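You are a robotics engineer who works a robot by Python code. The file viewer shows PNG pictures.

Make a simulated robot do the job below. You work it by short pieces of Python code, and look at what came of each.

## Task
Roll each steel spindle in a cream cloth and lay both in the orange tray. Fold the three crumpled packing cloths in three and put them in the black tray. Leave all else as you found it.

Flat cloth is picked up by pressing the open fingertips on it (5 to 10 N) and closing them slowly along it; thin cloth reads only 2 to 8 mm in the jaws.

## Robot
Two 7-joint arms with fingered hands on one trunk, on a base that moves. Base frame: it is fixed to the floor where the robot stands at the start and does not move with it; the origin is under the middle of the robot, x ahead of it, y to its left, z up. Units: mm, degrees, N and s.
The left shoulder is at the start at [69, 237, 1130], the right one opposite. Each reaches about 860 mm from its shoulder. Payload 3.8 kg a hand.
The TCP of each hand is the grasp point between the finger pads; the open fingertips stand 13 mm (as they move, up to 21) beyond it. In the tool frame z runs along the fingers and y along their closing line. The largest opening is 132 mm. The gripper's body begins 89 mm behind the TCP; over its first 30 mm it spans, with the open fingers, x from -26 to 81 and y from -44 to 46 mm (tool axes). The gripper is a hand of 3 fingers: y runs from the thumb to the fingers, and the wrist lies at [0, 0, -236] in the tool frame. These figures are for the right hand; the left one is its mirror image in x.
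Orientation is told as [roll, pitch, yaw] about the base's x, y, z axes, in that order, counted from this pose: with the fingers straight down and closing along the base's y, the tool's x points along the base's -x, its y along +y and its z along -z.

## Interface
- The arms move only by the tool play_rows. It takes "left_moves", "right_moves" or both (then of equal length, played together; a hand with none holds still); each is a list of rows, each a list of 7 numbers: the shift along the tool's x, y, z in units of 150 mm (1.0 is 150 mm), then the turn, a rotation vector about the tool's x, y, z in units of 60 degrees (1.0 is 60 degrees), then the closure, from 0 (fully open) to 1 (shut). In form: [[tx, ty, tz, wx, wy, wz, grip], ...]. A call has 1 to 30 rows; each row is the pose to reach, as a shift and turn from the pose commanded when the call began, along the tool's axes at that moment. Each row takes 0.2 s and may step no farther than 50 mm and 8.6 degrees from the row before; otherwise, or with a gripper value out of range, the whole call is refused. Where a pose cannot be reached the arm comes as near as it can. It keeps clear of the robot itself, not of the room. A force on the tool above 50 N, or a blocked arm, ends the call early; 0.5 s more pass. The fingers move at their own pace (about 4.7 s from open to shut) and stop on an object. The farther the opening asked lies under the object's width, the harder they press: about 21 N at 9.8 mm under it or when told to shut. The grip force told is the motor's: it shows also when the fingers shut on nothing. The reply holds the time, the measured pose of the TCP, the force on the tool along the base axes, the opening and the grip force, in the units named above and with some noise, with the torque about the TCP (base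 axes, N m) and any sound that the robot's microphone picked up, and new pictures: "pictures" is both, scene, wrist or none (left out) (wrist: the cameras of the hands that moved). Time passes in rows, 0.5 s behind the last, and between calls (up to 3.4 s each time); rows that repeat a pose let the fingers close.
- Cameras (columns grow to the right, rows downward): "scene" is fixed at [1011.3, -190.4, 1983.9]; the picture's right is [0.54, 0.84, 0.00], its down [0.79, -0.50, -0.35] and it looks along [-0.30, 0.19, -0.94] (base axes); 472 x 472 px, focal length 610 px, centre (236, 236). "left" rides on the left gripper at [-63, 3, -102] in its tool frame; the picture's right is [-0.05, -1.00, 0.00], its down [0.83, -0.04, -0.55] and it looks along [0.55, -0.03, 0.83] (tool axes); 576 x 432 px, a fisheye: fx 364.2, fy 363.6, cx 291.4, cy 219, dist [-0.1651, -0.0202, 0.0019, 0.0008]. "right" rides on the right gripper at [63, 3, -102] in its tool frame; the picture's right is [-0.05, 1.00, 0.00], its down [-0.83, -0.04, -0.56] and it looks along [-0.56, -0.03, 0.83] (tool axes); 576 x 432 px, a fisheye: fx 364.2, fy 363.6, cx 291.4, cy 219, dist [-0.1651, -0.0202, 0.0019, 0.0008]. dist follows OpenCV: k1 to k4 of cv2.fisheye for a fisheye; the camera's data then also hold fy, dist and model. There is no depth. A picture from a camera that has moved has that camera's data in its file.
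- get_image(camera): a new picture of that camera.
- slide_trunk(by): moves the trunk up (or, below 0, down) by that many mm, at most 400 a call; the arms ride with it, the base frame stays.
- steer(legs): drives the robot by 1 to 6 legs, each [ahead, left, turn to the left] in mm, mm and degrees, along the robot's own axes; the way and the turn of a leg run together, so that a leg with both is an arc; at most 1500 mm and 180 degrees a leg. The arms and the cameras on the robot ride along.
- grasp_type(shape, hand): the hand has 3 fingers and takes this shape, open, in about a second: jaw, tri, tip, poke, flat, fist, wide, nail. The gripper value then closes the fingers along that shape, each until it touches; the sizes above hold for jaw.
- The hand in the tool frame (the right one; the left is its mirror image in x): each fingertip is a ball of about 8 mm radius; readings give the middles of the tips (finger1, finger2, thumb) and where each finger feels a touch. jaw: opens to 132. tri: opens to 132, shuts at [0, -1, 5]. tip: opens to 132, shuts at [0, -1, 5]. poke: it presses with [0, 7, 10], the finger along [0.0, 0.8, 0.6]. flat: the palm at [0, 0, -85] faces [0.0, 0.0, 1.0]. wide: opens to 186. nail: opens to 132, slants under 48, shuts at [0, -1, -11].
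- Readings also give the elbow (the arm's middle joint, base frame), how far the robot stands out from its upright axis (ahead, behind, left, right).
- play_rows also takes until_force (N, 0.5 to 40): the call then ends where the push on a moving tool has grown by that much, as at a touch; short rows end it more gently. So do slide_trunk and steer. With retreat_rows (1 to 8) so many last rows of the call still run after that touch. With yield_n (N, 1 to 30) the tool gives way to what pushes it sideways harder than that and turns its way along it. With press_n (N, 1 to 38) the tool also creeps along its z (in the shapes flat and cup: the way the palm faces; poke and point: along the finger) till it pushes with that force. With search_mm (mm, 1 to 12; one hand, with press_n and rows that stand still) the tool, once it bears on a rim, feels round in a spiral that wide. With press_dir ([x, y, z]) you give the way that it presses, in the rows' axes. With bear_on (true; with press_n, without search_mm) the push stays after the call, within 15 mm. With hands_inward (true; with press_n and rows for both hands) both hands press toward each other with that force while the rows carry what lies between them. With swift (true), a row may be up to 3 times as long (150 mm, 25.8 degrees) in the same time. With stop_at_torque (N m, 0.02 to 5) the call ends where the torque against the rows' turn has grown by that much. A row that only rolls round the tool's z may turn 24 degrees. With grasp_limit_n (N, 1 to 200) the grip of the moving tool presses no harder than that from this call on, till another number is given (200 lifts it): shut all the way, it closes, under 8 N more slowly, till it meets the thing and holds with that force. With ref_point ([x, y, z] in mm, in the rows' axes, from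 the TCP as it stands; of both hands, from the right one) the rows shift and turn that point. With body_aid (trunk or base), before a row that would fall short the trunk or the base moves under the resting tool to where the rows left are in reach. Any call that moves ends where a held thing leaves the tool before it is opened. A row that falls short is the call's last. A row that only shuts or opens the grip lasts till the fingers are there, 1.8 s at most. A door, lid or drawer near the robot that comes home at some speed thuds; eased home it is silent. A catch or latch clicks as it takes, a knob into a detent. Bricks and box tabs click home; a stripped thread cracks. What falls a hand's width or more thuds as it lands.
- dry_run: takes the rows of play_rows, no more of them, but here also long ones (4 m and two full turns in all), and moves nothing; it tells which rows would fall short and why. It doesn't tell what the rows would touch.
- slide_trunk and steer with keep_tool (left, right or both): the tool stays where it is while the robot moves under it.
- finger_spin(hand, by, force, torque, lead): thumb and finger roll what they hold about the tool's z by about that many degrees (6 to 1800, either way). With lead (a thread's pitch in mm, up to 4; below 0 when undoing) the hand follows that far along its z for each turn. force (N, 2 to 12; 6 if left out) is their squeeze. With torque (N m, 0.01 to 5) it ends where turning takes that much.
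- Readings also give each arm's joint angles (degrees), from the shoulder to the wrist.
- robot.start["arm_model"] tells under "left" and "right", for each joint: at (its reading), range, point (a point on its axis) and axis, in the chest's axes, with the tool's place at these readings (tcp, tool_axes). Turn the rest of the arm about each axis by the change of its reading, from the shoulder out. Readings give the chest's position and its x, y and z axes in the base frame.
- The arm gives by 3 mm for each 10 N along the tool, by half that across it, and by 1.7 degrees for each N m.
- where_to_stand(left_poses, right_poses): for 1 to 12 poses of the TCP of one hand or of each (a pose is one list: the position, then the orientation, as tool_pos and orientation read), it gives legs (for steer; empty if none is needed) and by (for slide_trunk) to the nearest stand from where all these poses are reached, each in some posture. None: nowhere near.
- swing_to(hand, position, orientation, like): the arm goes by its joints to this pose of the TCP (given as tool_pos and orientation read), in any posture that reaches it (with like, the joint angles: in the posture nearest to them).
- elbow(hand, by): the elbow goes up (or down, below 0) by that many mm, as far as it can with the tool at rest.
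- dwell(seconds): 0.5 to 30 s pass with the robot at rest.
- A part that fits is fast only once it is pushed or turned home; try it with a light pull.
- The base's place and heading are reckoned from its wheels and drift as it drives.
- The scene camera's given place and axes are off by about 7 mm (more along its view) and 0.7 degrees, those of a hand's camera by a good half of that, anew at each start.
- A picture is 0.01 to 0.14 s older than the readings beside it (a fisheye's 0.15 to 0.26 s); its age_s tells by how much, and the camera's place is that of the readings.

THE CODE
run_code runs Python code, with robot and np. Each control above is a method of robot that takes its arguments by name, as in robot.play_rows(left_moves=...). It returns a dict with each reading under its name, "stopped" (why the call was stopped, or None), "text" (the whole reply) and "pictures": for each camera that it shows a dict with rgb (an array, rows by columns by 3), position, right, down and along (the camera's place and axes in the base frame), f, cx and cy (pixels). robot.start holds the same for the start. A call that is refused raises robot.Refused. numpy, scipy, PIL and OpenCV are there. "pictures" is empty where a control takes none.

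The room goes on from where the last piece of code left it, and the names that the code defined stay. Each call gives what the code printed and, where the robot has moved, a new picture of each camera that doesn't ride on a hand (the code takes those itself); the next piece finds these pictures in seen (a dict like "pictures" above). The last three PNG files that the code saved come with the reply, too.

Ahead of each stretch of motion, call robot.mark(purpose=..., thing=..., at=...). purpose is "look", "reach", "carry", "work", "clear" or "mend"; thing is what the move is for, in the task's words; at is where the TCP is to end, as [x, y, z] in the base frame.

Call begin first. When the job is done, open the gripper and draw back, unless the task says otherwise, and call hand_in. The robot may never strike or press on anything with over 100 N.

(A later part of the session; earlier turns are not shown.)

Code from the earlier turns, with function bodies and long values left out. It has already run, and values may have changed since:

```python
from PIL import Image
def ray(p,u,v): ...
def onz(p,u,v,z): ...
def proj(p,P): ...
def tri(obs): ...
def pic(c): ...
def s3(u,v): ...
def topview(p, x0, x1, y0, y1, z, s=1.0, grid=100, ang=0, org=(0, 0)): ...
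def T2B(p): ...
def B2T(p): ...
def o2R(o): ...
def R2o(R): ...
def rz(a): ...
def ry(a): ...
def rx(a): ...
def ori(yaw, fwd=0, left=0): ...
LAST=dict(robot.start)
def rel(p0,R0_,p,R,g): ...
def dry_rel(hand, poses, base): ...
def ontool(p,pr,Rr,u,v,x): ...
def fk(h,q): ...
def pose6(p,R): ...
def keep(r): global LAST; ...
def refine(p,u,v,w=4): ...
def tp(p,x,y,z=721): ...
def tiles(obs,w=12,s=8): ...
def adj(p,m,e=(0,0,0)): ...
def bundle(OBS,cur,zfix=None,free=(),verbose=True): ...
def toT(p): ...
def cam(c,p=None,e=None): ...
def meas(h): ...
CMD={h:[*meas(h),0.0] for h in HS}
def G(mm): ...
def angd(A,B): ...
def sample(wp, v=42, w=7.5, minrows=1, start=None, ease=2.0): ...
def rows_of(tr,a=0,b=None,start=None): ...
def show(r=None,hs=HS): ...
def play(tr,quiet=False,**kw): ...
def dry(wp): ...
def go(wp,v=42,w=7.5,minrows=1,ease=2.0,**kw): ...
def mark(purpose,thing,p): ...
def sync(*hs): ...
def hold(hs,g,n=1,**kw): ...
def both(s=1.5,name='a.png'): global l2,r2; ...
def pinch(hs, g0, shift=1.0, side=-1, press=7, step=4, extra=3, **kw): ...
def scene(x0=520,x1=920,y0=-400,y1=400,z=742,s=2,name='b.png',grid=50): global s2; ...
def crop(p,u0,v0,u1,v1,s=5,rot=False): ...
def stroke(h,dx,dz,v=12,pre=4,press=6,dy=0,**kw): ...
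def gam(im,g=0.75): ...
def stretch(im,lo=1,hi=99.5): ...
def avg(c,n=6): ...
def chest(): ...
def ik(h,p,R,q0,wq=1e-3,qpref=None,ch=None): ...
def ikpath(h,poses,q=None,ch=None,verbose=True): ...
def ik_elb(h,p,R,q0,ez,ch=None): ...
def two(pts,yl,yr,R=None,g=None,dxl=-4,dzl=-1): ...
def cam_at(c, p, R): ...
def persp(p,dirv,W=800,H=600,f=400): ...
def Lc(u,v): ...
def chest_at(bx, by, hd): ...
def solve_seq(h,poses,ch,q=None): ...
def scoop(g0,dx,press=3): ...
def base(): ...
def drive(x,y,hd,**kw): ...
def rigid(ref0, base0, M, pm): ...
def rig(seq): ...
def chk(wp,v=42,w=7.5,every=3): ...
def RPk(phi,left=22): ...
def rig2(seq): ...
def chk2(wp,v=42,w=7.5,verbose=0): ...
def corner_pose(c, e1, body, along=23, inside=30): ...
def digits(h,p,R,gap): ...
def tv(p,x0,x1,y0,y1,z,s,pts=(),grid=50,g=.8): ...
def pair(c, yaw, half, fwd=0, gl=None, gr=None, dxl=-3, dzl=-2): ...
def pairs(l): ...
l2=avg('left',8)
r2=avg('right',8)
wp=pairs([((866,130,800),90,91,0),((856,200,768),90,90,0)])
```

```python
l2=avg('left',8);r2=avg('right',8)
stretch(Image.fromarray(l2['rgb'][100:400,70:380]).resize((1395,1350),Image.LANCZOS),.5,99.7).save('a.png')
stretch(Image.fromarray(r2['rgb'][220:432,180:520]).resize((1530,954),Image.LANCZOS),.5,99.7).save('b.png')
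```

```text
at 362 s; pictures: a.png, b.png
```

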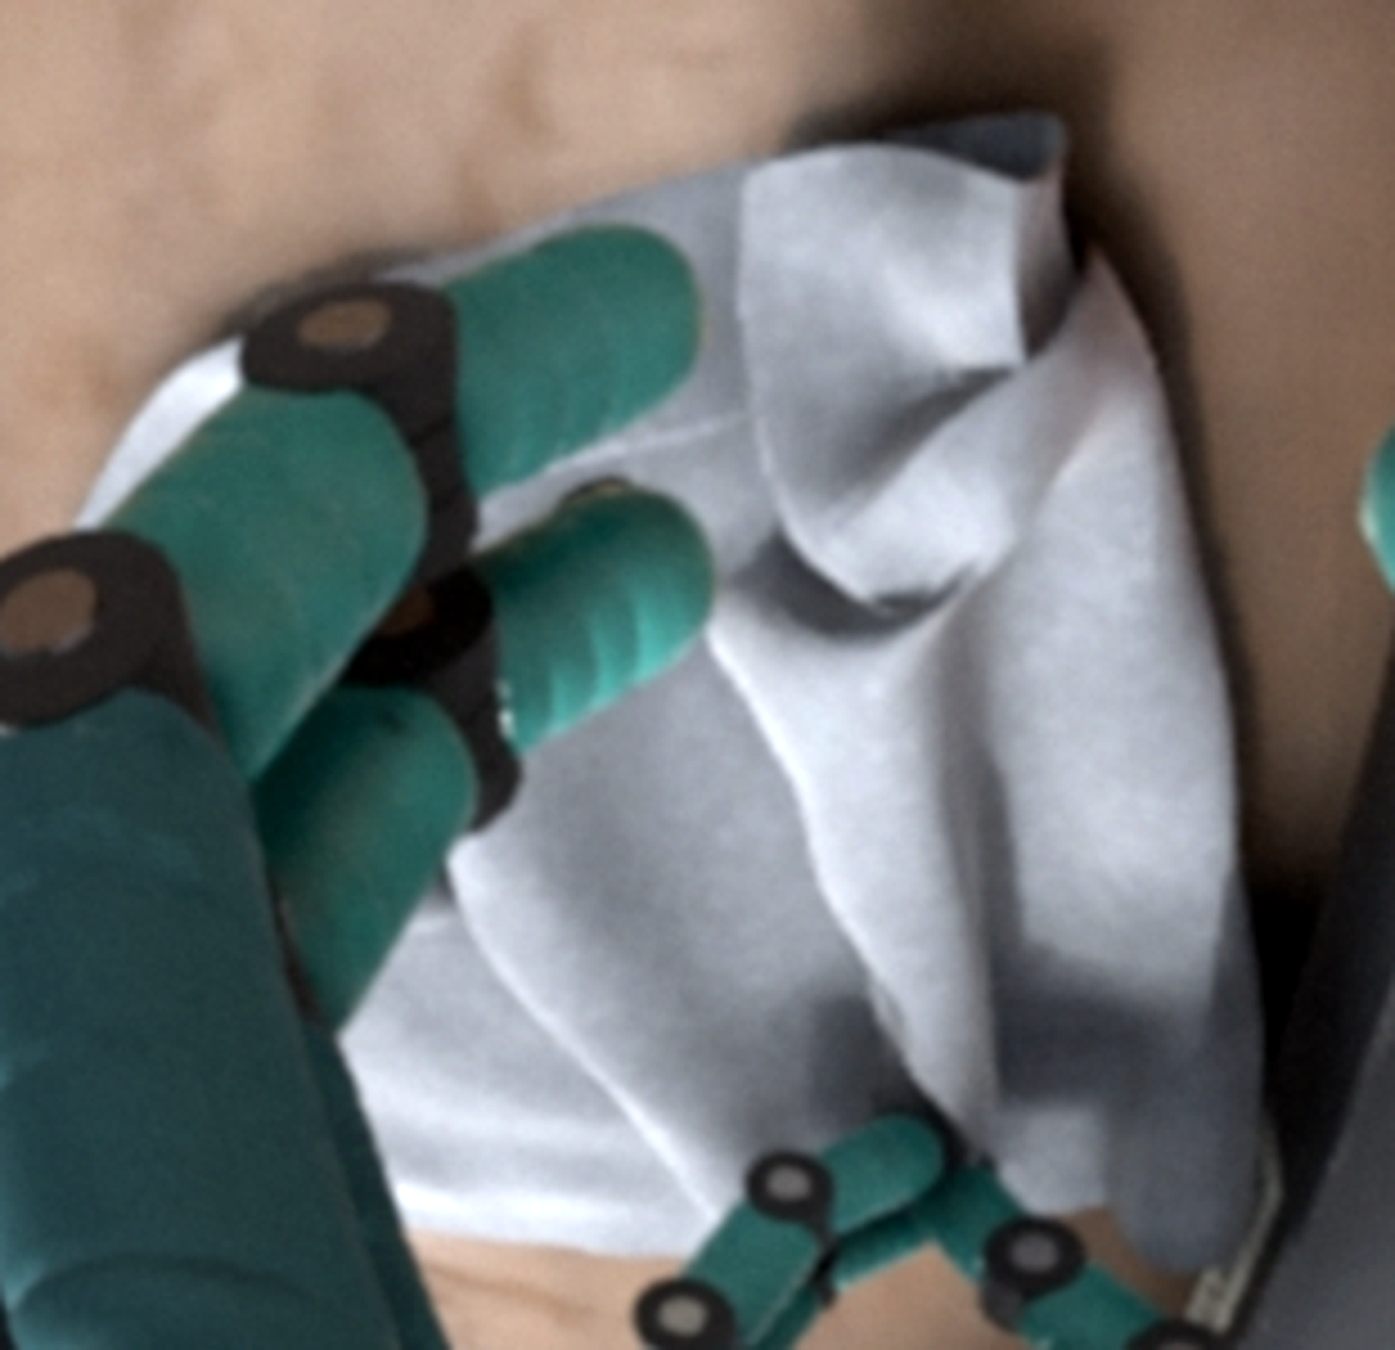

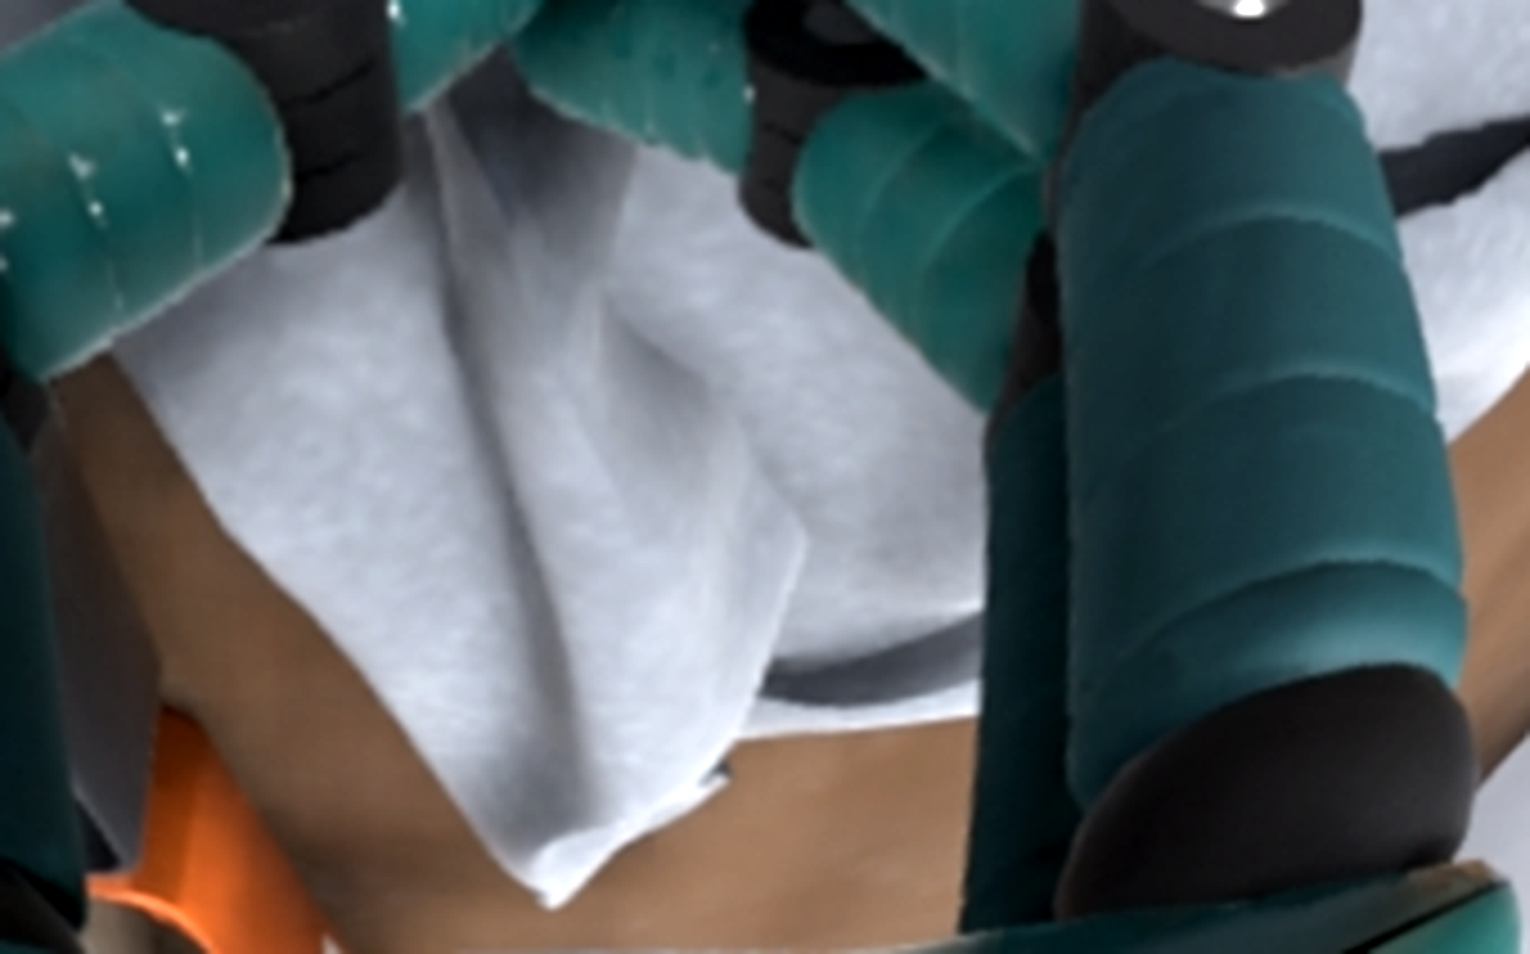

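```python
mark('mend','gray packing cloth (opposite corner)',(700,195,753))
wp={'left':[((770,275,840),ori(120),G(45)),((690,215,835),ori(150),None)]}
o=chk2(wp,v=35)
go(wp,v=35)
l2=avg('left',8)
stretch(Image.fromarray(l2['rgb']).resize((1440,1080),Image.LANCZOS),.5,99.7).save('a.png')
tv(l2,620,900,0,340,745,4,g=.7).save('b.png')
```

```text
left 10 rows; maxerr 0.0 at 8 margins [85. 67. 77.  8. 65. 33. 31.] elbow min [ 598.  494. 1115.] max [ 626.  516. 1132.] q end [ 83.  75. -69. 136. -99.  82. 141.]
t 364.4 stopped: None
 left: p [689.4 215.  835.4] cmd err [-0.6  0.   0.4] 0.2deg F [-0.1 -0.4  0. ] gap 45.5 grip 0.0 elbow [ 616.  502. 1117.] q [83.1, 75.1, -69.4, 135.9, -99.0, 82.1, 141.7]
 > left joints allow a turn about the tool's z of: [310.0, -30.0]
at 364 s; pictures: scene, a.png, b.png
```

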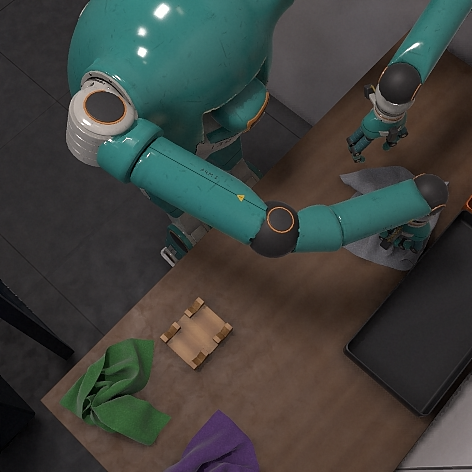

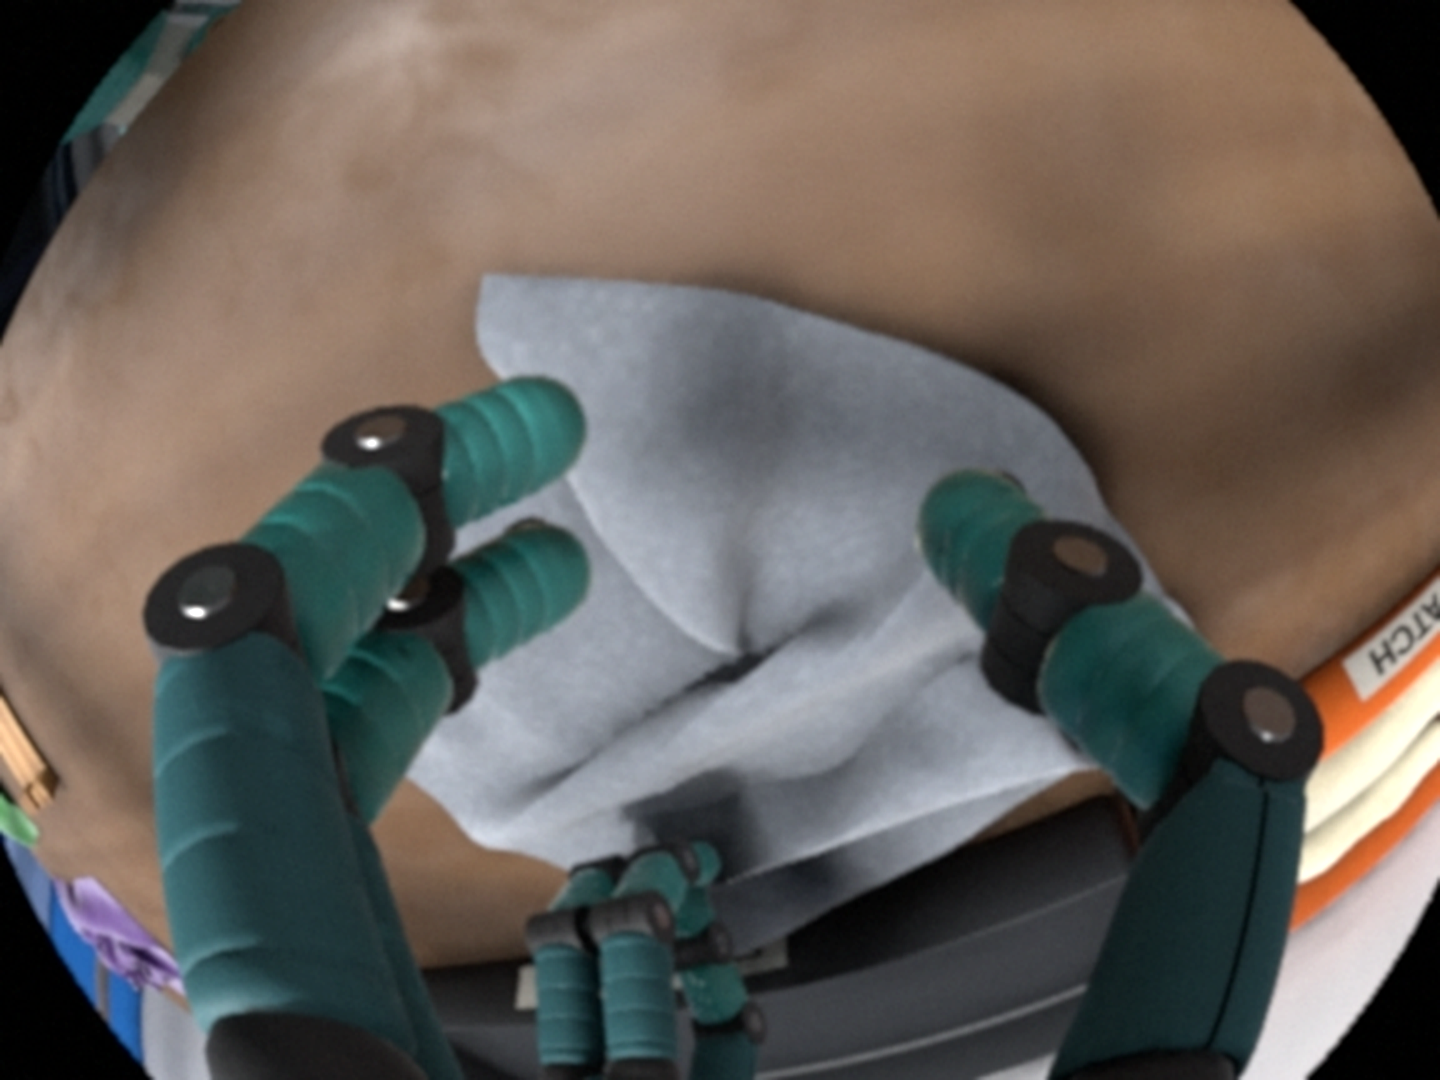

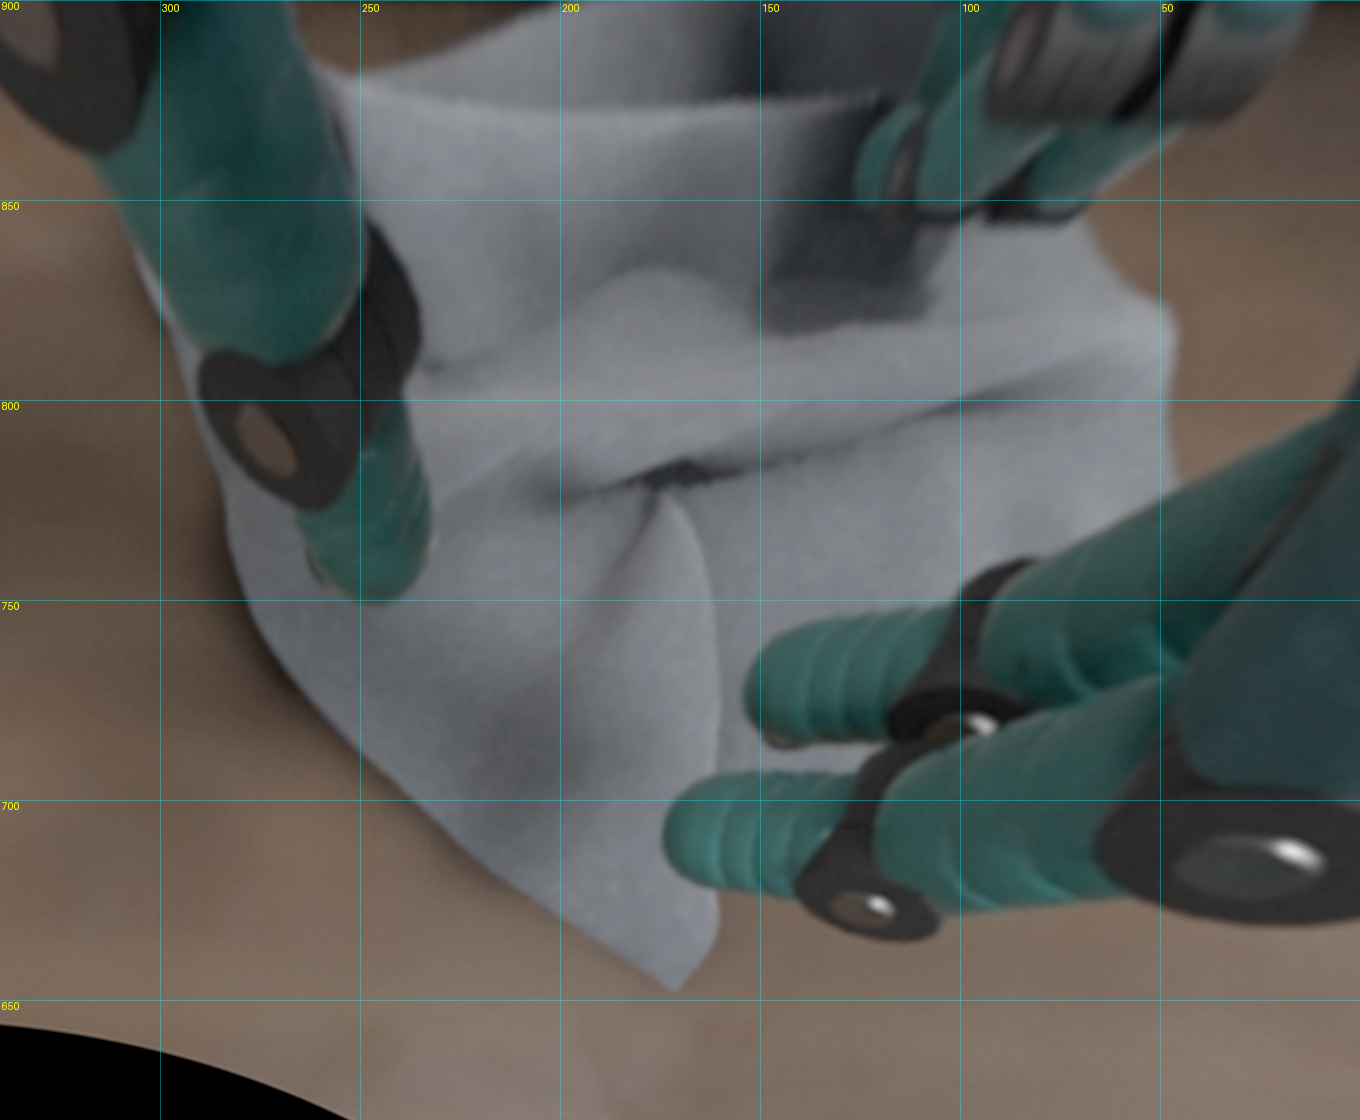

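```python
lprev=l2
go({'left':[((702,190,803),ori(60),G(38))]},v=35,w=8)
l2=avg('left',6);S=avg('scene',4)
stretch(Image.fromarray(l2['rgb']).resize((1152,864),Image.LANCZOS),.5,99.7).save('a.png')
ims=[np.array(tv(p,620,780,110,270,750,5,digits('left',[700,188,752],CMD['left'][1],38),g=.7)) for p in (l2,S)]
Image.fromarray(np.hstack(ims)).save('b.png')
```

```text
t 367.4 stopped: None
 left: p [702.  190.4 803. ] cmd err [-0.   0.4  0. ] 0.2deg F [ 0.  -0.3 -0.1] gap 36.4 grip 0.0 elbow [ 643.  478. 1104.] q [85.9, 68.6, -77.2, 130.8, -103.3, 78.7, 54.0]
 > left joints allow a turn about the tool's z of: [230.0, -120.0]
at 367 s; pictures: scene, a.png, b.png
```

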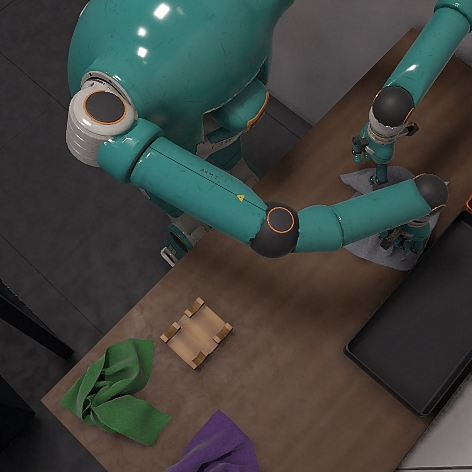

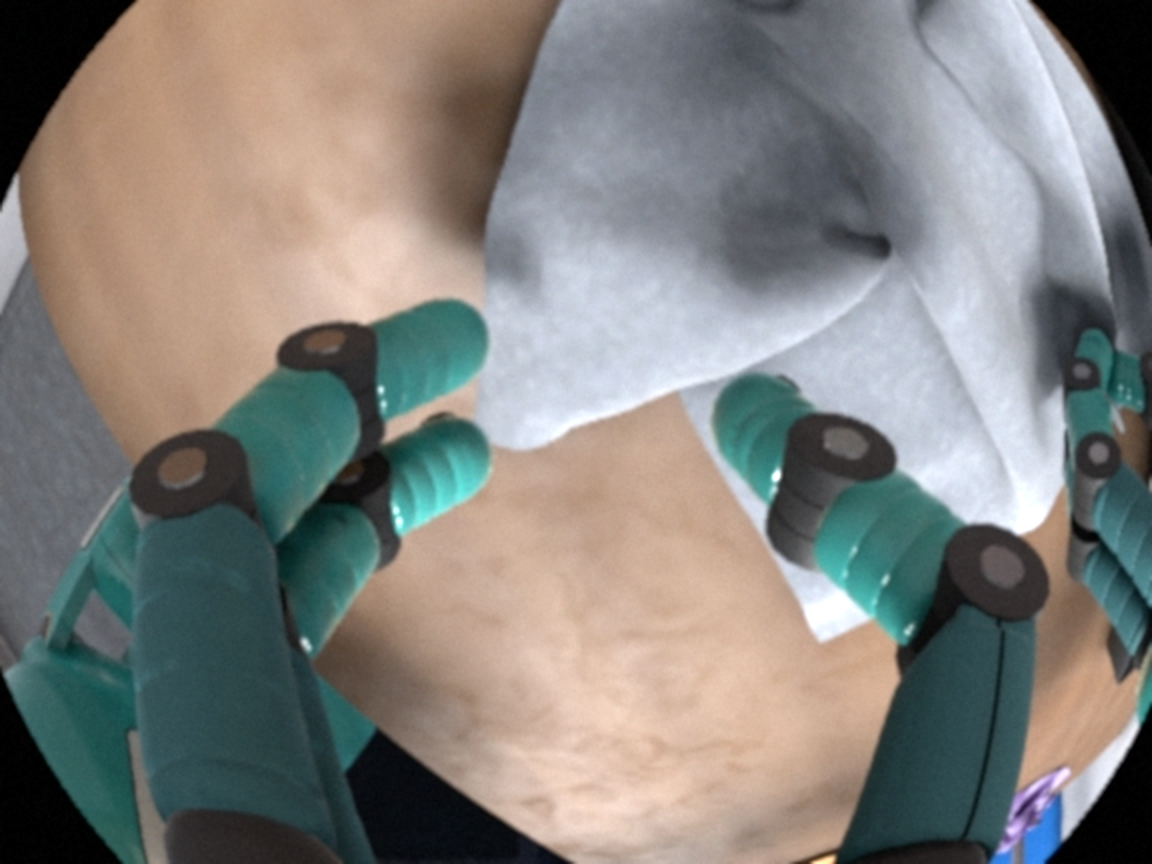

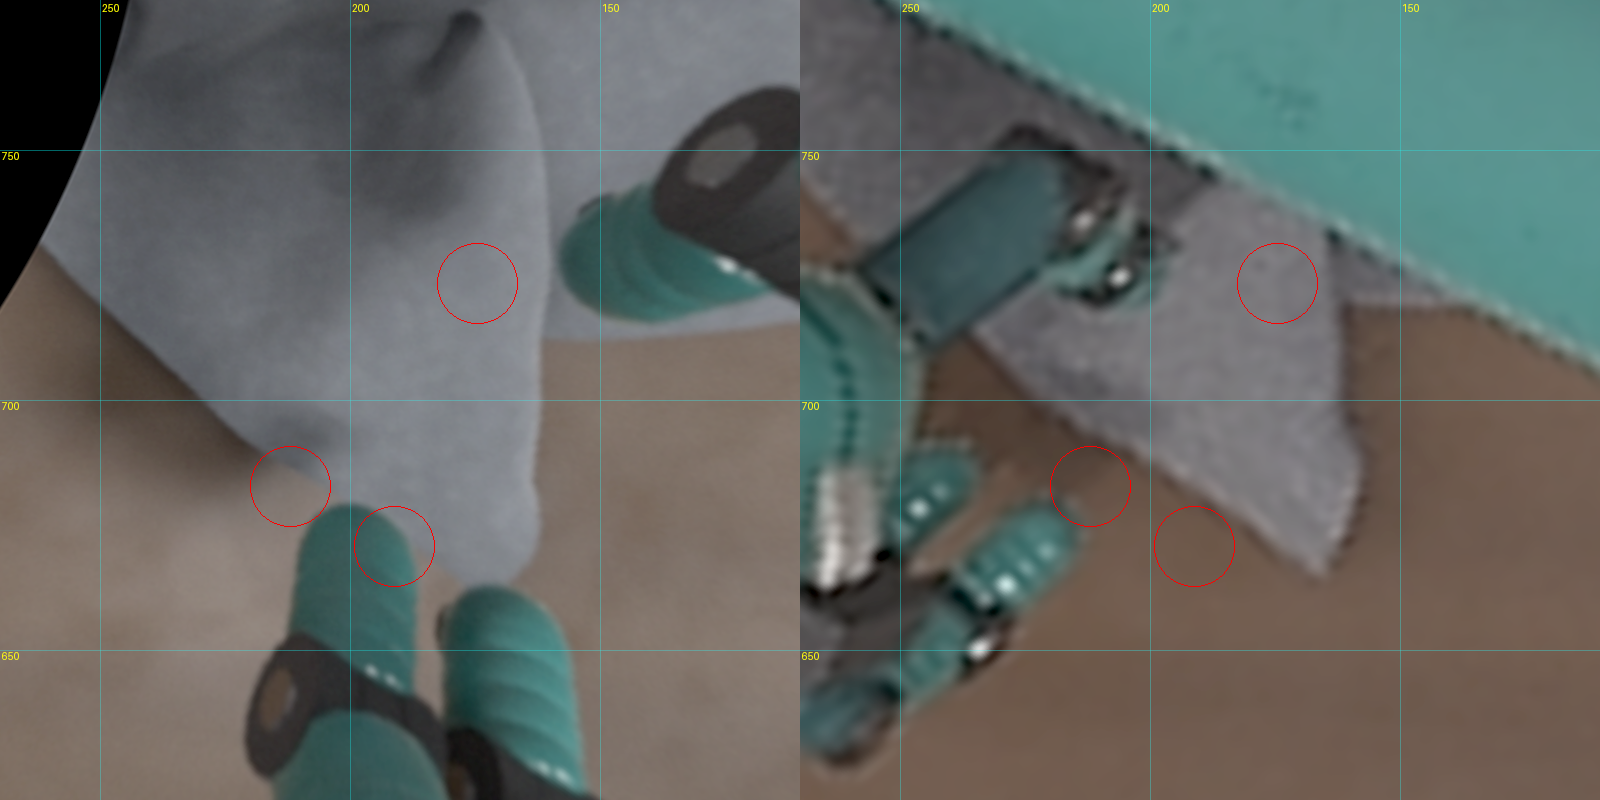

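```python
go({'left':[((702,183,770),None,G(38)),((702,183,755),None,None)]},v=[16,8],quiet=True)
hold('left',None,3,press_n=7,quiet=True)
lA=cam('left');print(LAST['left_fingertips'],meas('left')[0].round(1),LAST['left_contact_force'])
pinch(['left'],38,shift=0.6,side=-1,press=7)
print(LAST['left_fingertips'])
l2=avg('left',4)
gam(Image.fromarray(np.hstack([lA['rgb'][60:340,130:450],l2['rgb'][60:340,130:450]])).resize((1728,756),Image.LANCZOS),.7).save('a.png')
```

```text
[[-11.3, 27.6, 4.7], [12.2, 27.1, 5.3], [-0.5, -27.5, 4.1]] [702.2 182.8 753.9] [-0.1, -0.3, 7.4]
t 372.7 stopped: None
 left: p [711.4 177.3 751.4] cmd err [-0.7  0.1 -2.5] 0.4deg F [-1.1  0.8  5.2] gap 8.8 grip 20.4 elbow [ 652.  459. 1067.] q [81.4, 62.4, -79.8, 124.5, -110.2, 76.5, 53.9]
 > left joints allow a turn about the tool's z of: [230.0, -140.0]
[[-12.0, 8.0, 3.1], [12.0, 8.5, 2.4], [-0.8, -6.8, 1.3]]
at 373 s; pictures: scene, a.png
```

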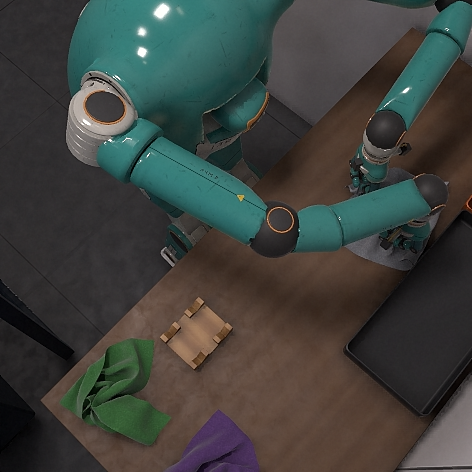

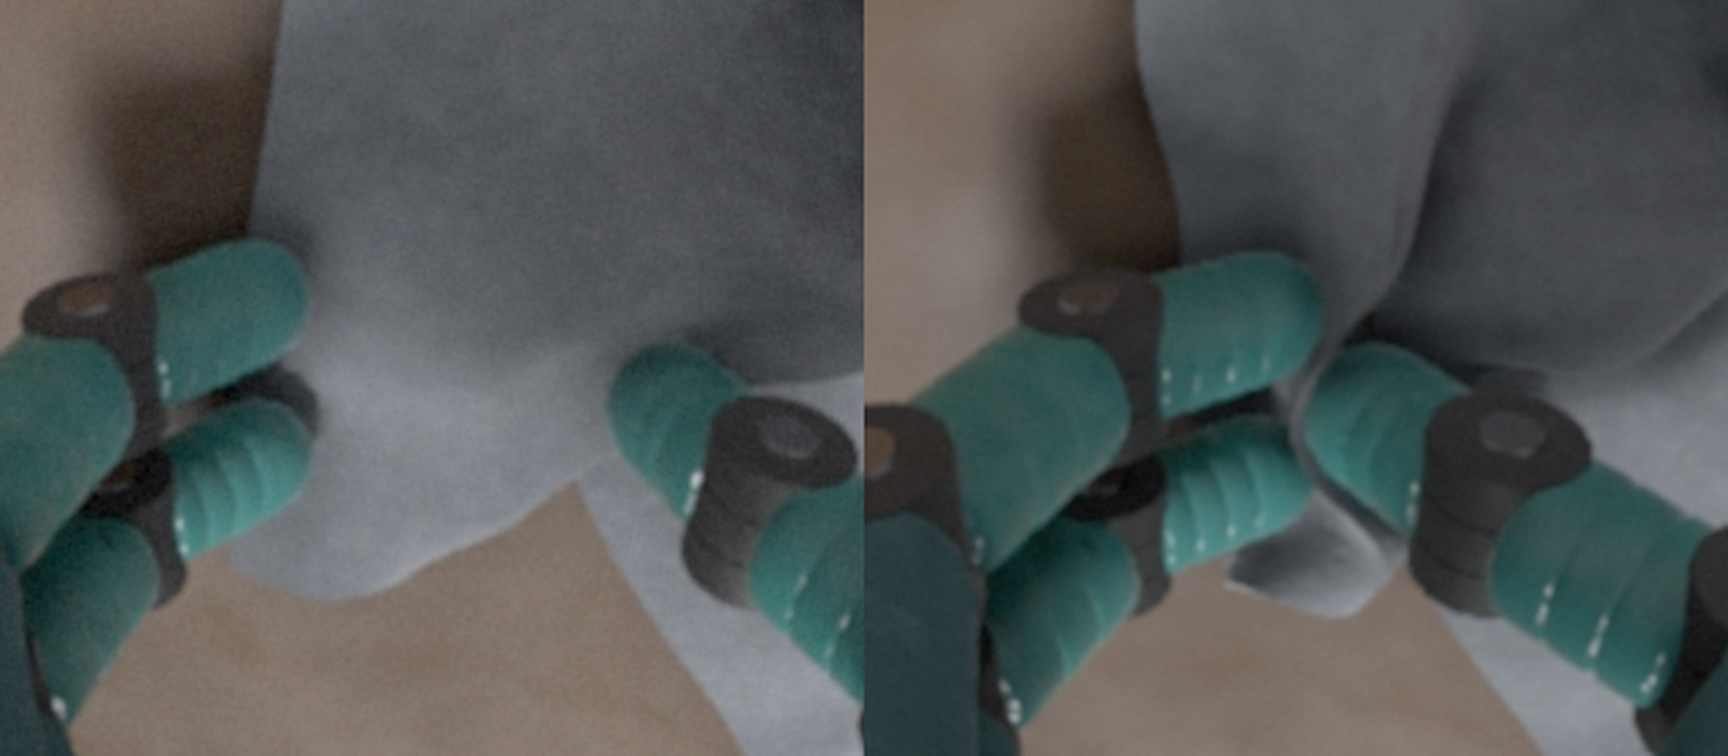

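```python
wp={'left':[((715,185,830),None,None),((810,215,990),ori(15),None)],
    'right':[((850,90,840),None,None),((812,-35,990),ori(100),None)]}
o=chk2(wp,v=25)
go(wp,v=[18,28],ease=3,quiet=True)
go({'left':[((810,260,990),None,None)],'right':[((812,-80,990),None,None)]},v=4,ease=0,until_force=1.8)
print('spacing',np.linalg.norm(meas('left')[0]-meas('right')[0]).round(1))
both()
S=avg('scene',4)
stretch(Image.fromarray(S['rgb'][60:330,200:470]).resize((1080,1080),Image.LANCZOS),.5,99.7).save('b.png')
```

```text
left 13 rows; maxerr 0.0 at 11 margins [ 66.  74.  68.  14.  55.  18. 118.] elbow min [ 640.  461. 1074.] max [ 652.  478. 1184.] q end [104.  71. -64. 108. -79.  97. -12.]
right 13 rows; maxerr 0.0 at 1 margins [58. 35. 66. 47. 65. 18. 57.] elbow min [ 708. -313. 1072.] max [ 726. -149. 1186.] q end [ 112.   46.  -68.   97.   99.  -97. -115.]
t 378.6 stopped: None
 left: p [810.2 260.5 987.4] cmd err [ 0.2  0.5 -2.6] 0.2deg F [ 0.1 -1.4 -0.3] gap 5.9 grip 20.9 elbow [ 623.  491. 1185.] q [100.9, 77.6, -62.9, 108.4, -78.4, 96.4, -18.6]
 right: p [812.2 -79.3 990.5] cmd err [0.2 0.7 0.5] 0.4deg F [-0.4  1.9 -0.1] gap 6.3 grip 21.5 elbow [ 693. -352. 1187.] q [110.8, 53.5, -68.0, 100.8, 100.1, -96.4, -118.3]
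 > left joints allow a turn about the tool's z of: [150.0, -190.0]
 > right joints allow a turn about the tool's z of: [320.0, -50.0]
spacing 339.8
at 379 s; pictures: scene, a.png, b.png
```

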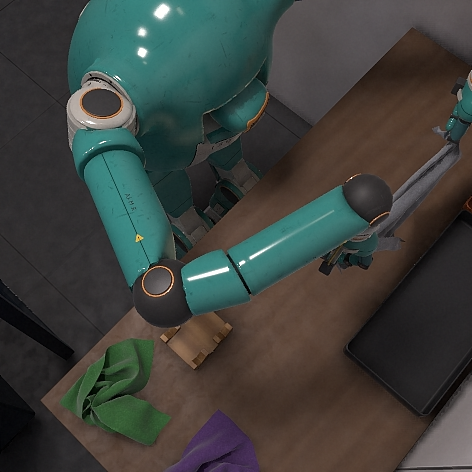

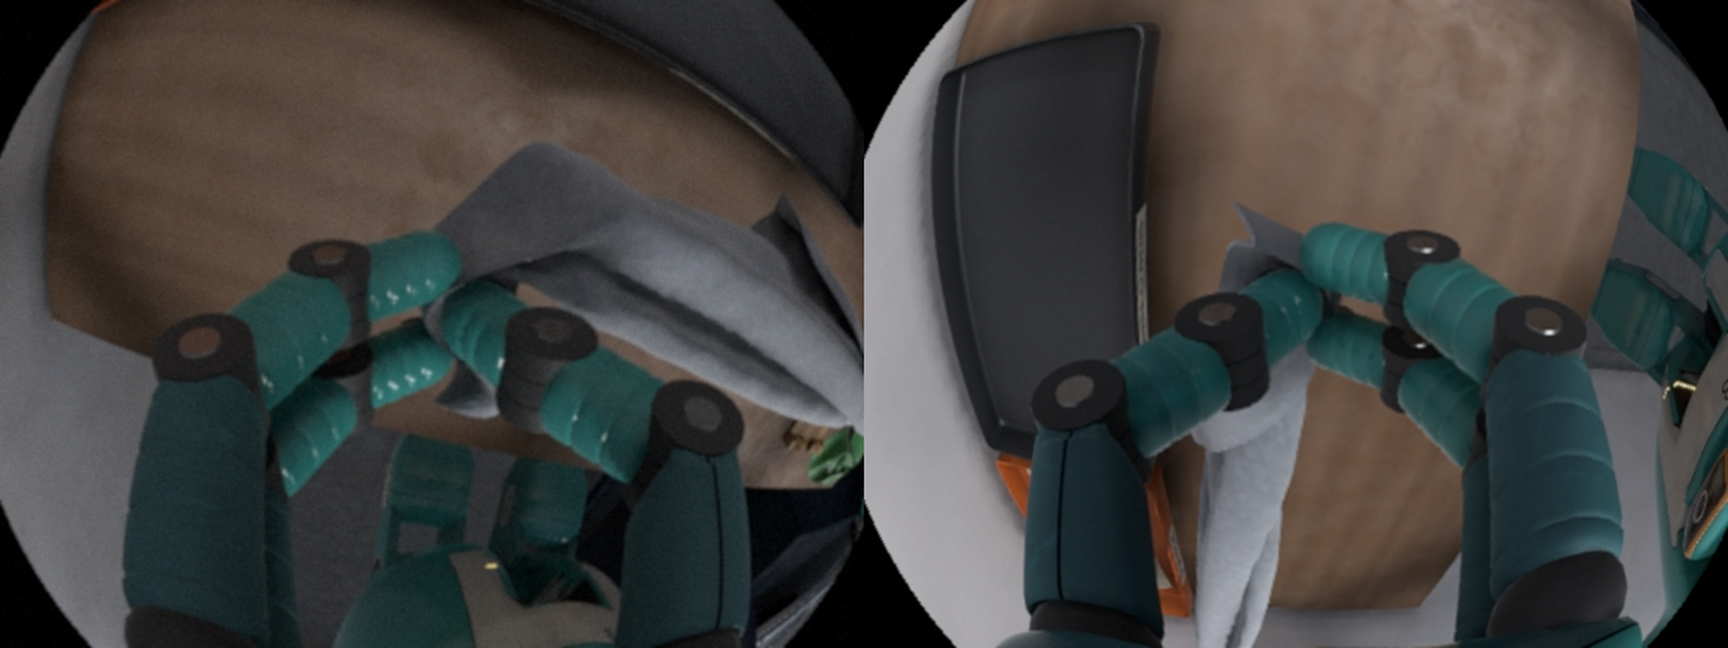

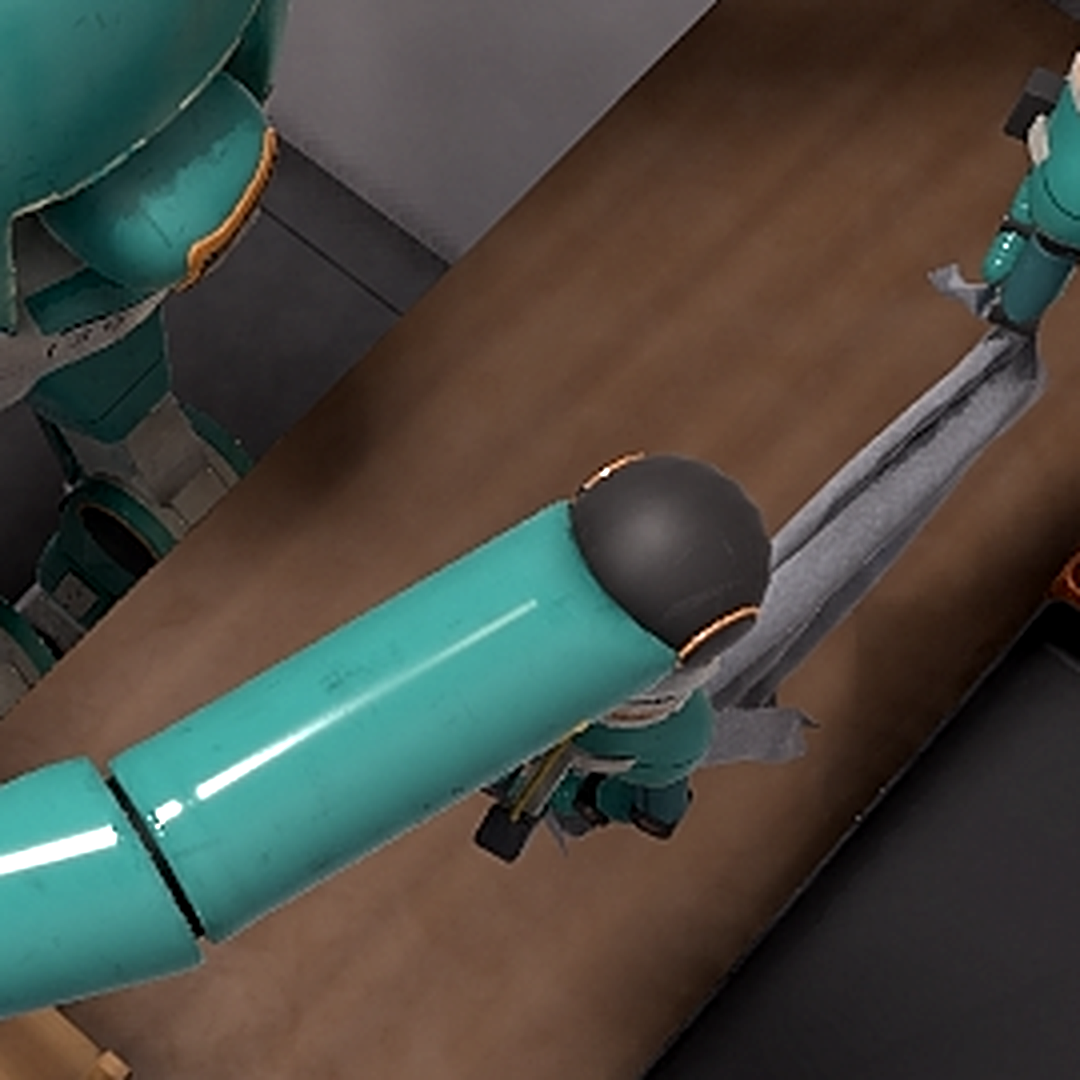

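```python
wp={'left':[((812,246,945),None,None),((655,246,771),None,None)],
    'right':[((814,-66,947),None,None),((657,-66,774),None,None)]}
o=chk2(wp,v=22)
go(wp,v=[16,22],ease=3)
both()
scene(540,940,-200,350,z=742,s=2.6)
```

```text
left 14 rows; maxerr 0.0 at 12 margins [ 70.  68.  71.   5.  52.  19. 154.] elbow min [ 587.  485. 1097.] max [ 633.  523. 1181.] q end [  74.   79.  -76.  139. -112.   75.    7.]
right 14 rows; maxerr 0.0 at 12 margins [60. 71. 64. 15. 65. 19. 54.] elbow min [ 686. -361. 1061.] max [ 700. -342. 1182.] q end [ 89.  48. -83. 129.  70. -82. -89.]
t 383.3 stopped: None
 left: p [654.8 245.5 768.7] cmd err [-0.2 -0.5 -2.3] 0.3deg F [ 0.1 -0.4  0. ] gap 5.9 grip 20.7 elbow [ 589.  523. 1099.] q [75.1, 79.0, -77.8, 139.0, -112.5, 73.5, 7.1]
 right: p [657.6 -65.  774.7] cmd err [0.6 1.  0.7] 0.5deg F [-0.2  0.3 -0.1] gap 6.3 grip 21.3 elbow [ 687. -359. 1062.] q [89.4, 48.4, -83.2, 129.2, 70.4, -81.7, -89.3]
 > left joints allow a turn about the tool's z of: [180.0, -170.0]
 > right joints allow a turn about the tool's z of: [270.0, -90.0]
at 383 s; pictures: scene, a.png, b.png
```

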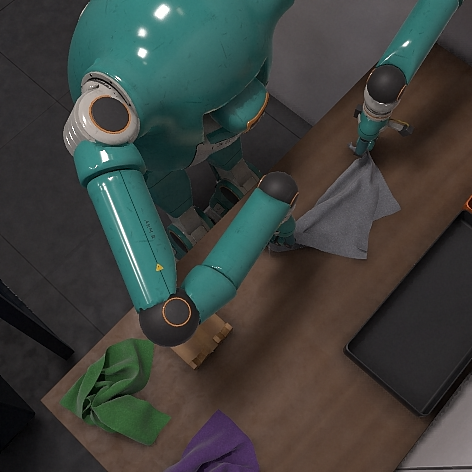

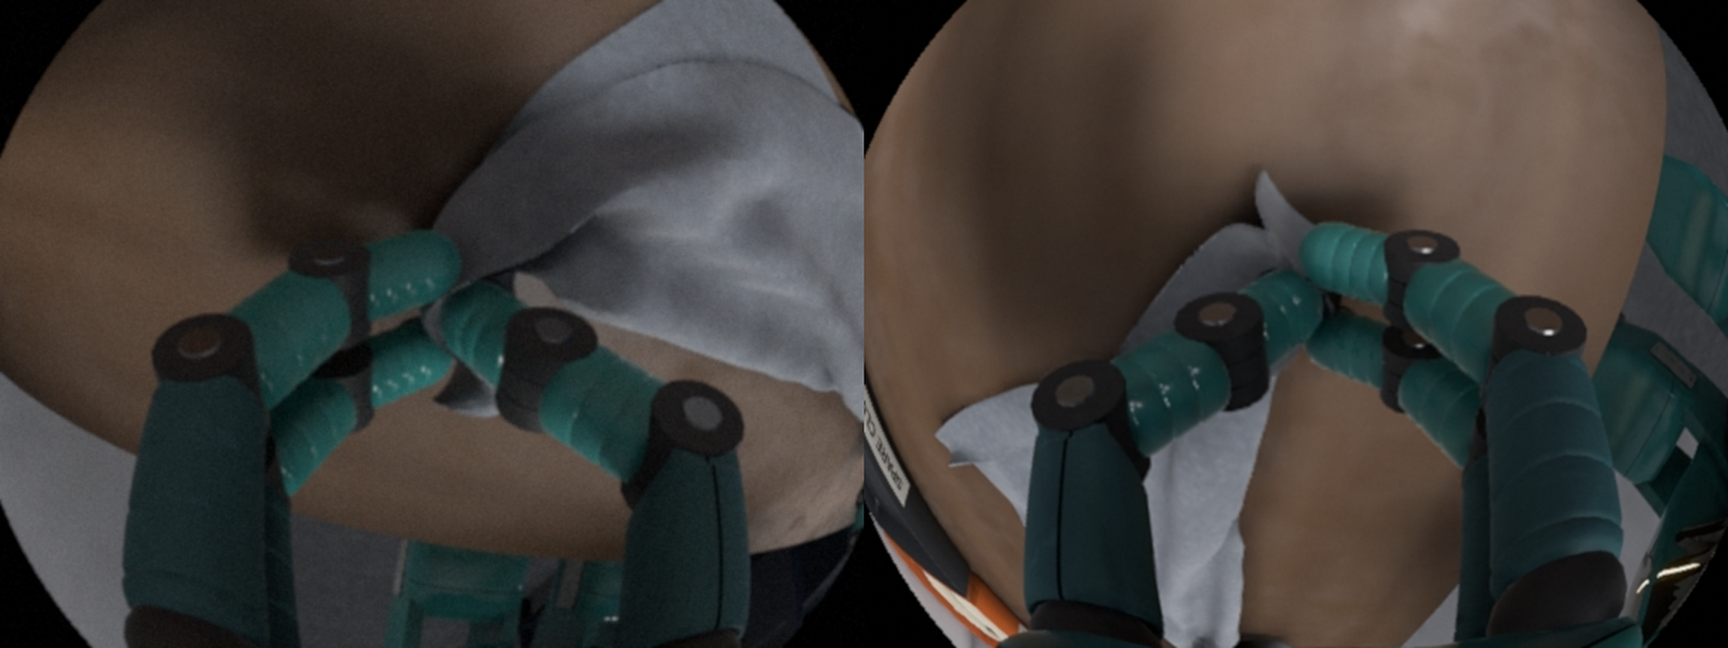

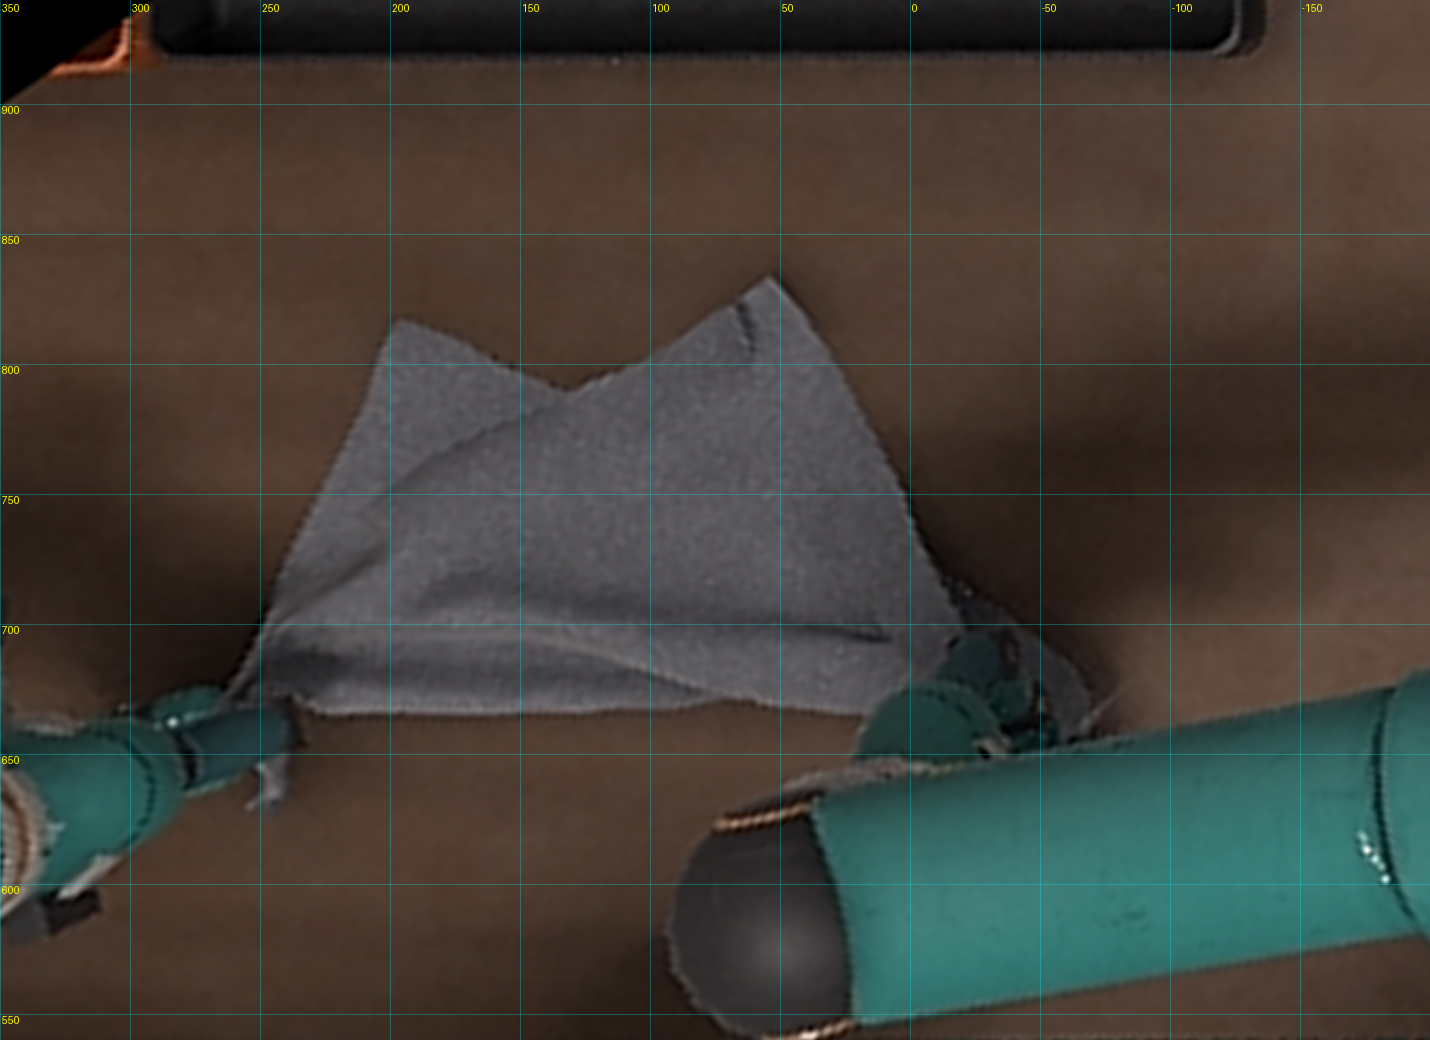

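```python
wp={'left':[((665,248,870),None,None),((690,250,935),None,None),((770,250,870),None,None),((852,250,771),None,None)],
    'right':[((667,-68,872),None,None),((692,-70,937),None,None),((772,-70,872),None,None),((854,-70,774),None,None)]}
o=chk2(wp,v=24)
go(wp,v=24,ease=3)
both()
scene(540,940,-200,350,z=742,s=2.6)
```

```text
left 18 rows; maxerr 0.0 at 5 margins [ 75.  59.  70.   1.  54.  29. 150.] elbow min [ 573.  461. 1086.] max [ 655.  529. 1184.] q end [ 85.  64. -75.  96. -97.  75. -22.]
right 18 rows; maxerr 0.0 at 16 margins [65. 65. 65. 11. 67. 24. 47.] elbow min [ 688. -369. 1069.] max [ 705. -322. 1163.] q end [  94.   42.  -79.   87.   82.  -79. -125.]
t 387.6 stopped: None
 left: p [851.9 250.4 767.9] cmd err [-0.1  0.4 -3.1] 0.3deg F [-0.  -0.5 -0.1] gap 5.9 grip 21.4 elbow [ 654.  461. 1084.] q [84.0, 63.8, -74.5, 95.7, -97.5, 75.0, -22.7]
 right: p [854.7 -69.4 774.3] cmd err [0.7 0.6 0.3] 0.3deg F [-0.3  0.5  0.1] gap 6.3 grip 20.9 elbow [ 704. -320. 1072.] q [93.3, 41.9, -78.3, 86.9, 81.3, -78.8, -125.5]
 > left joints allow a turn about the tool's z of: [150.0, -190.0]
 > right joints allow a turn about the tool's z of: [300.0, -40.0]
at 388 s; pictures: scene, a.png, b.png
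```

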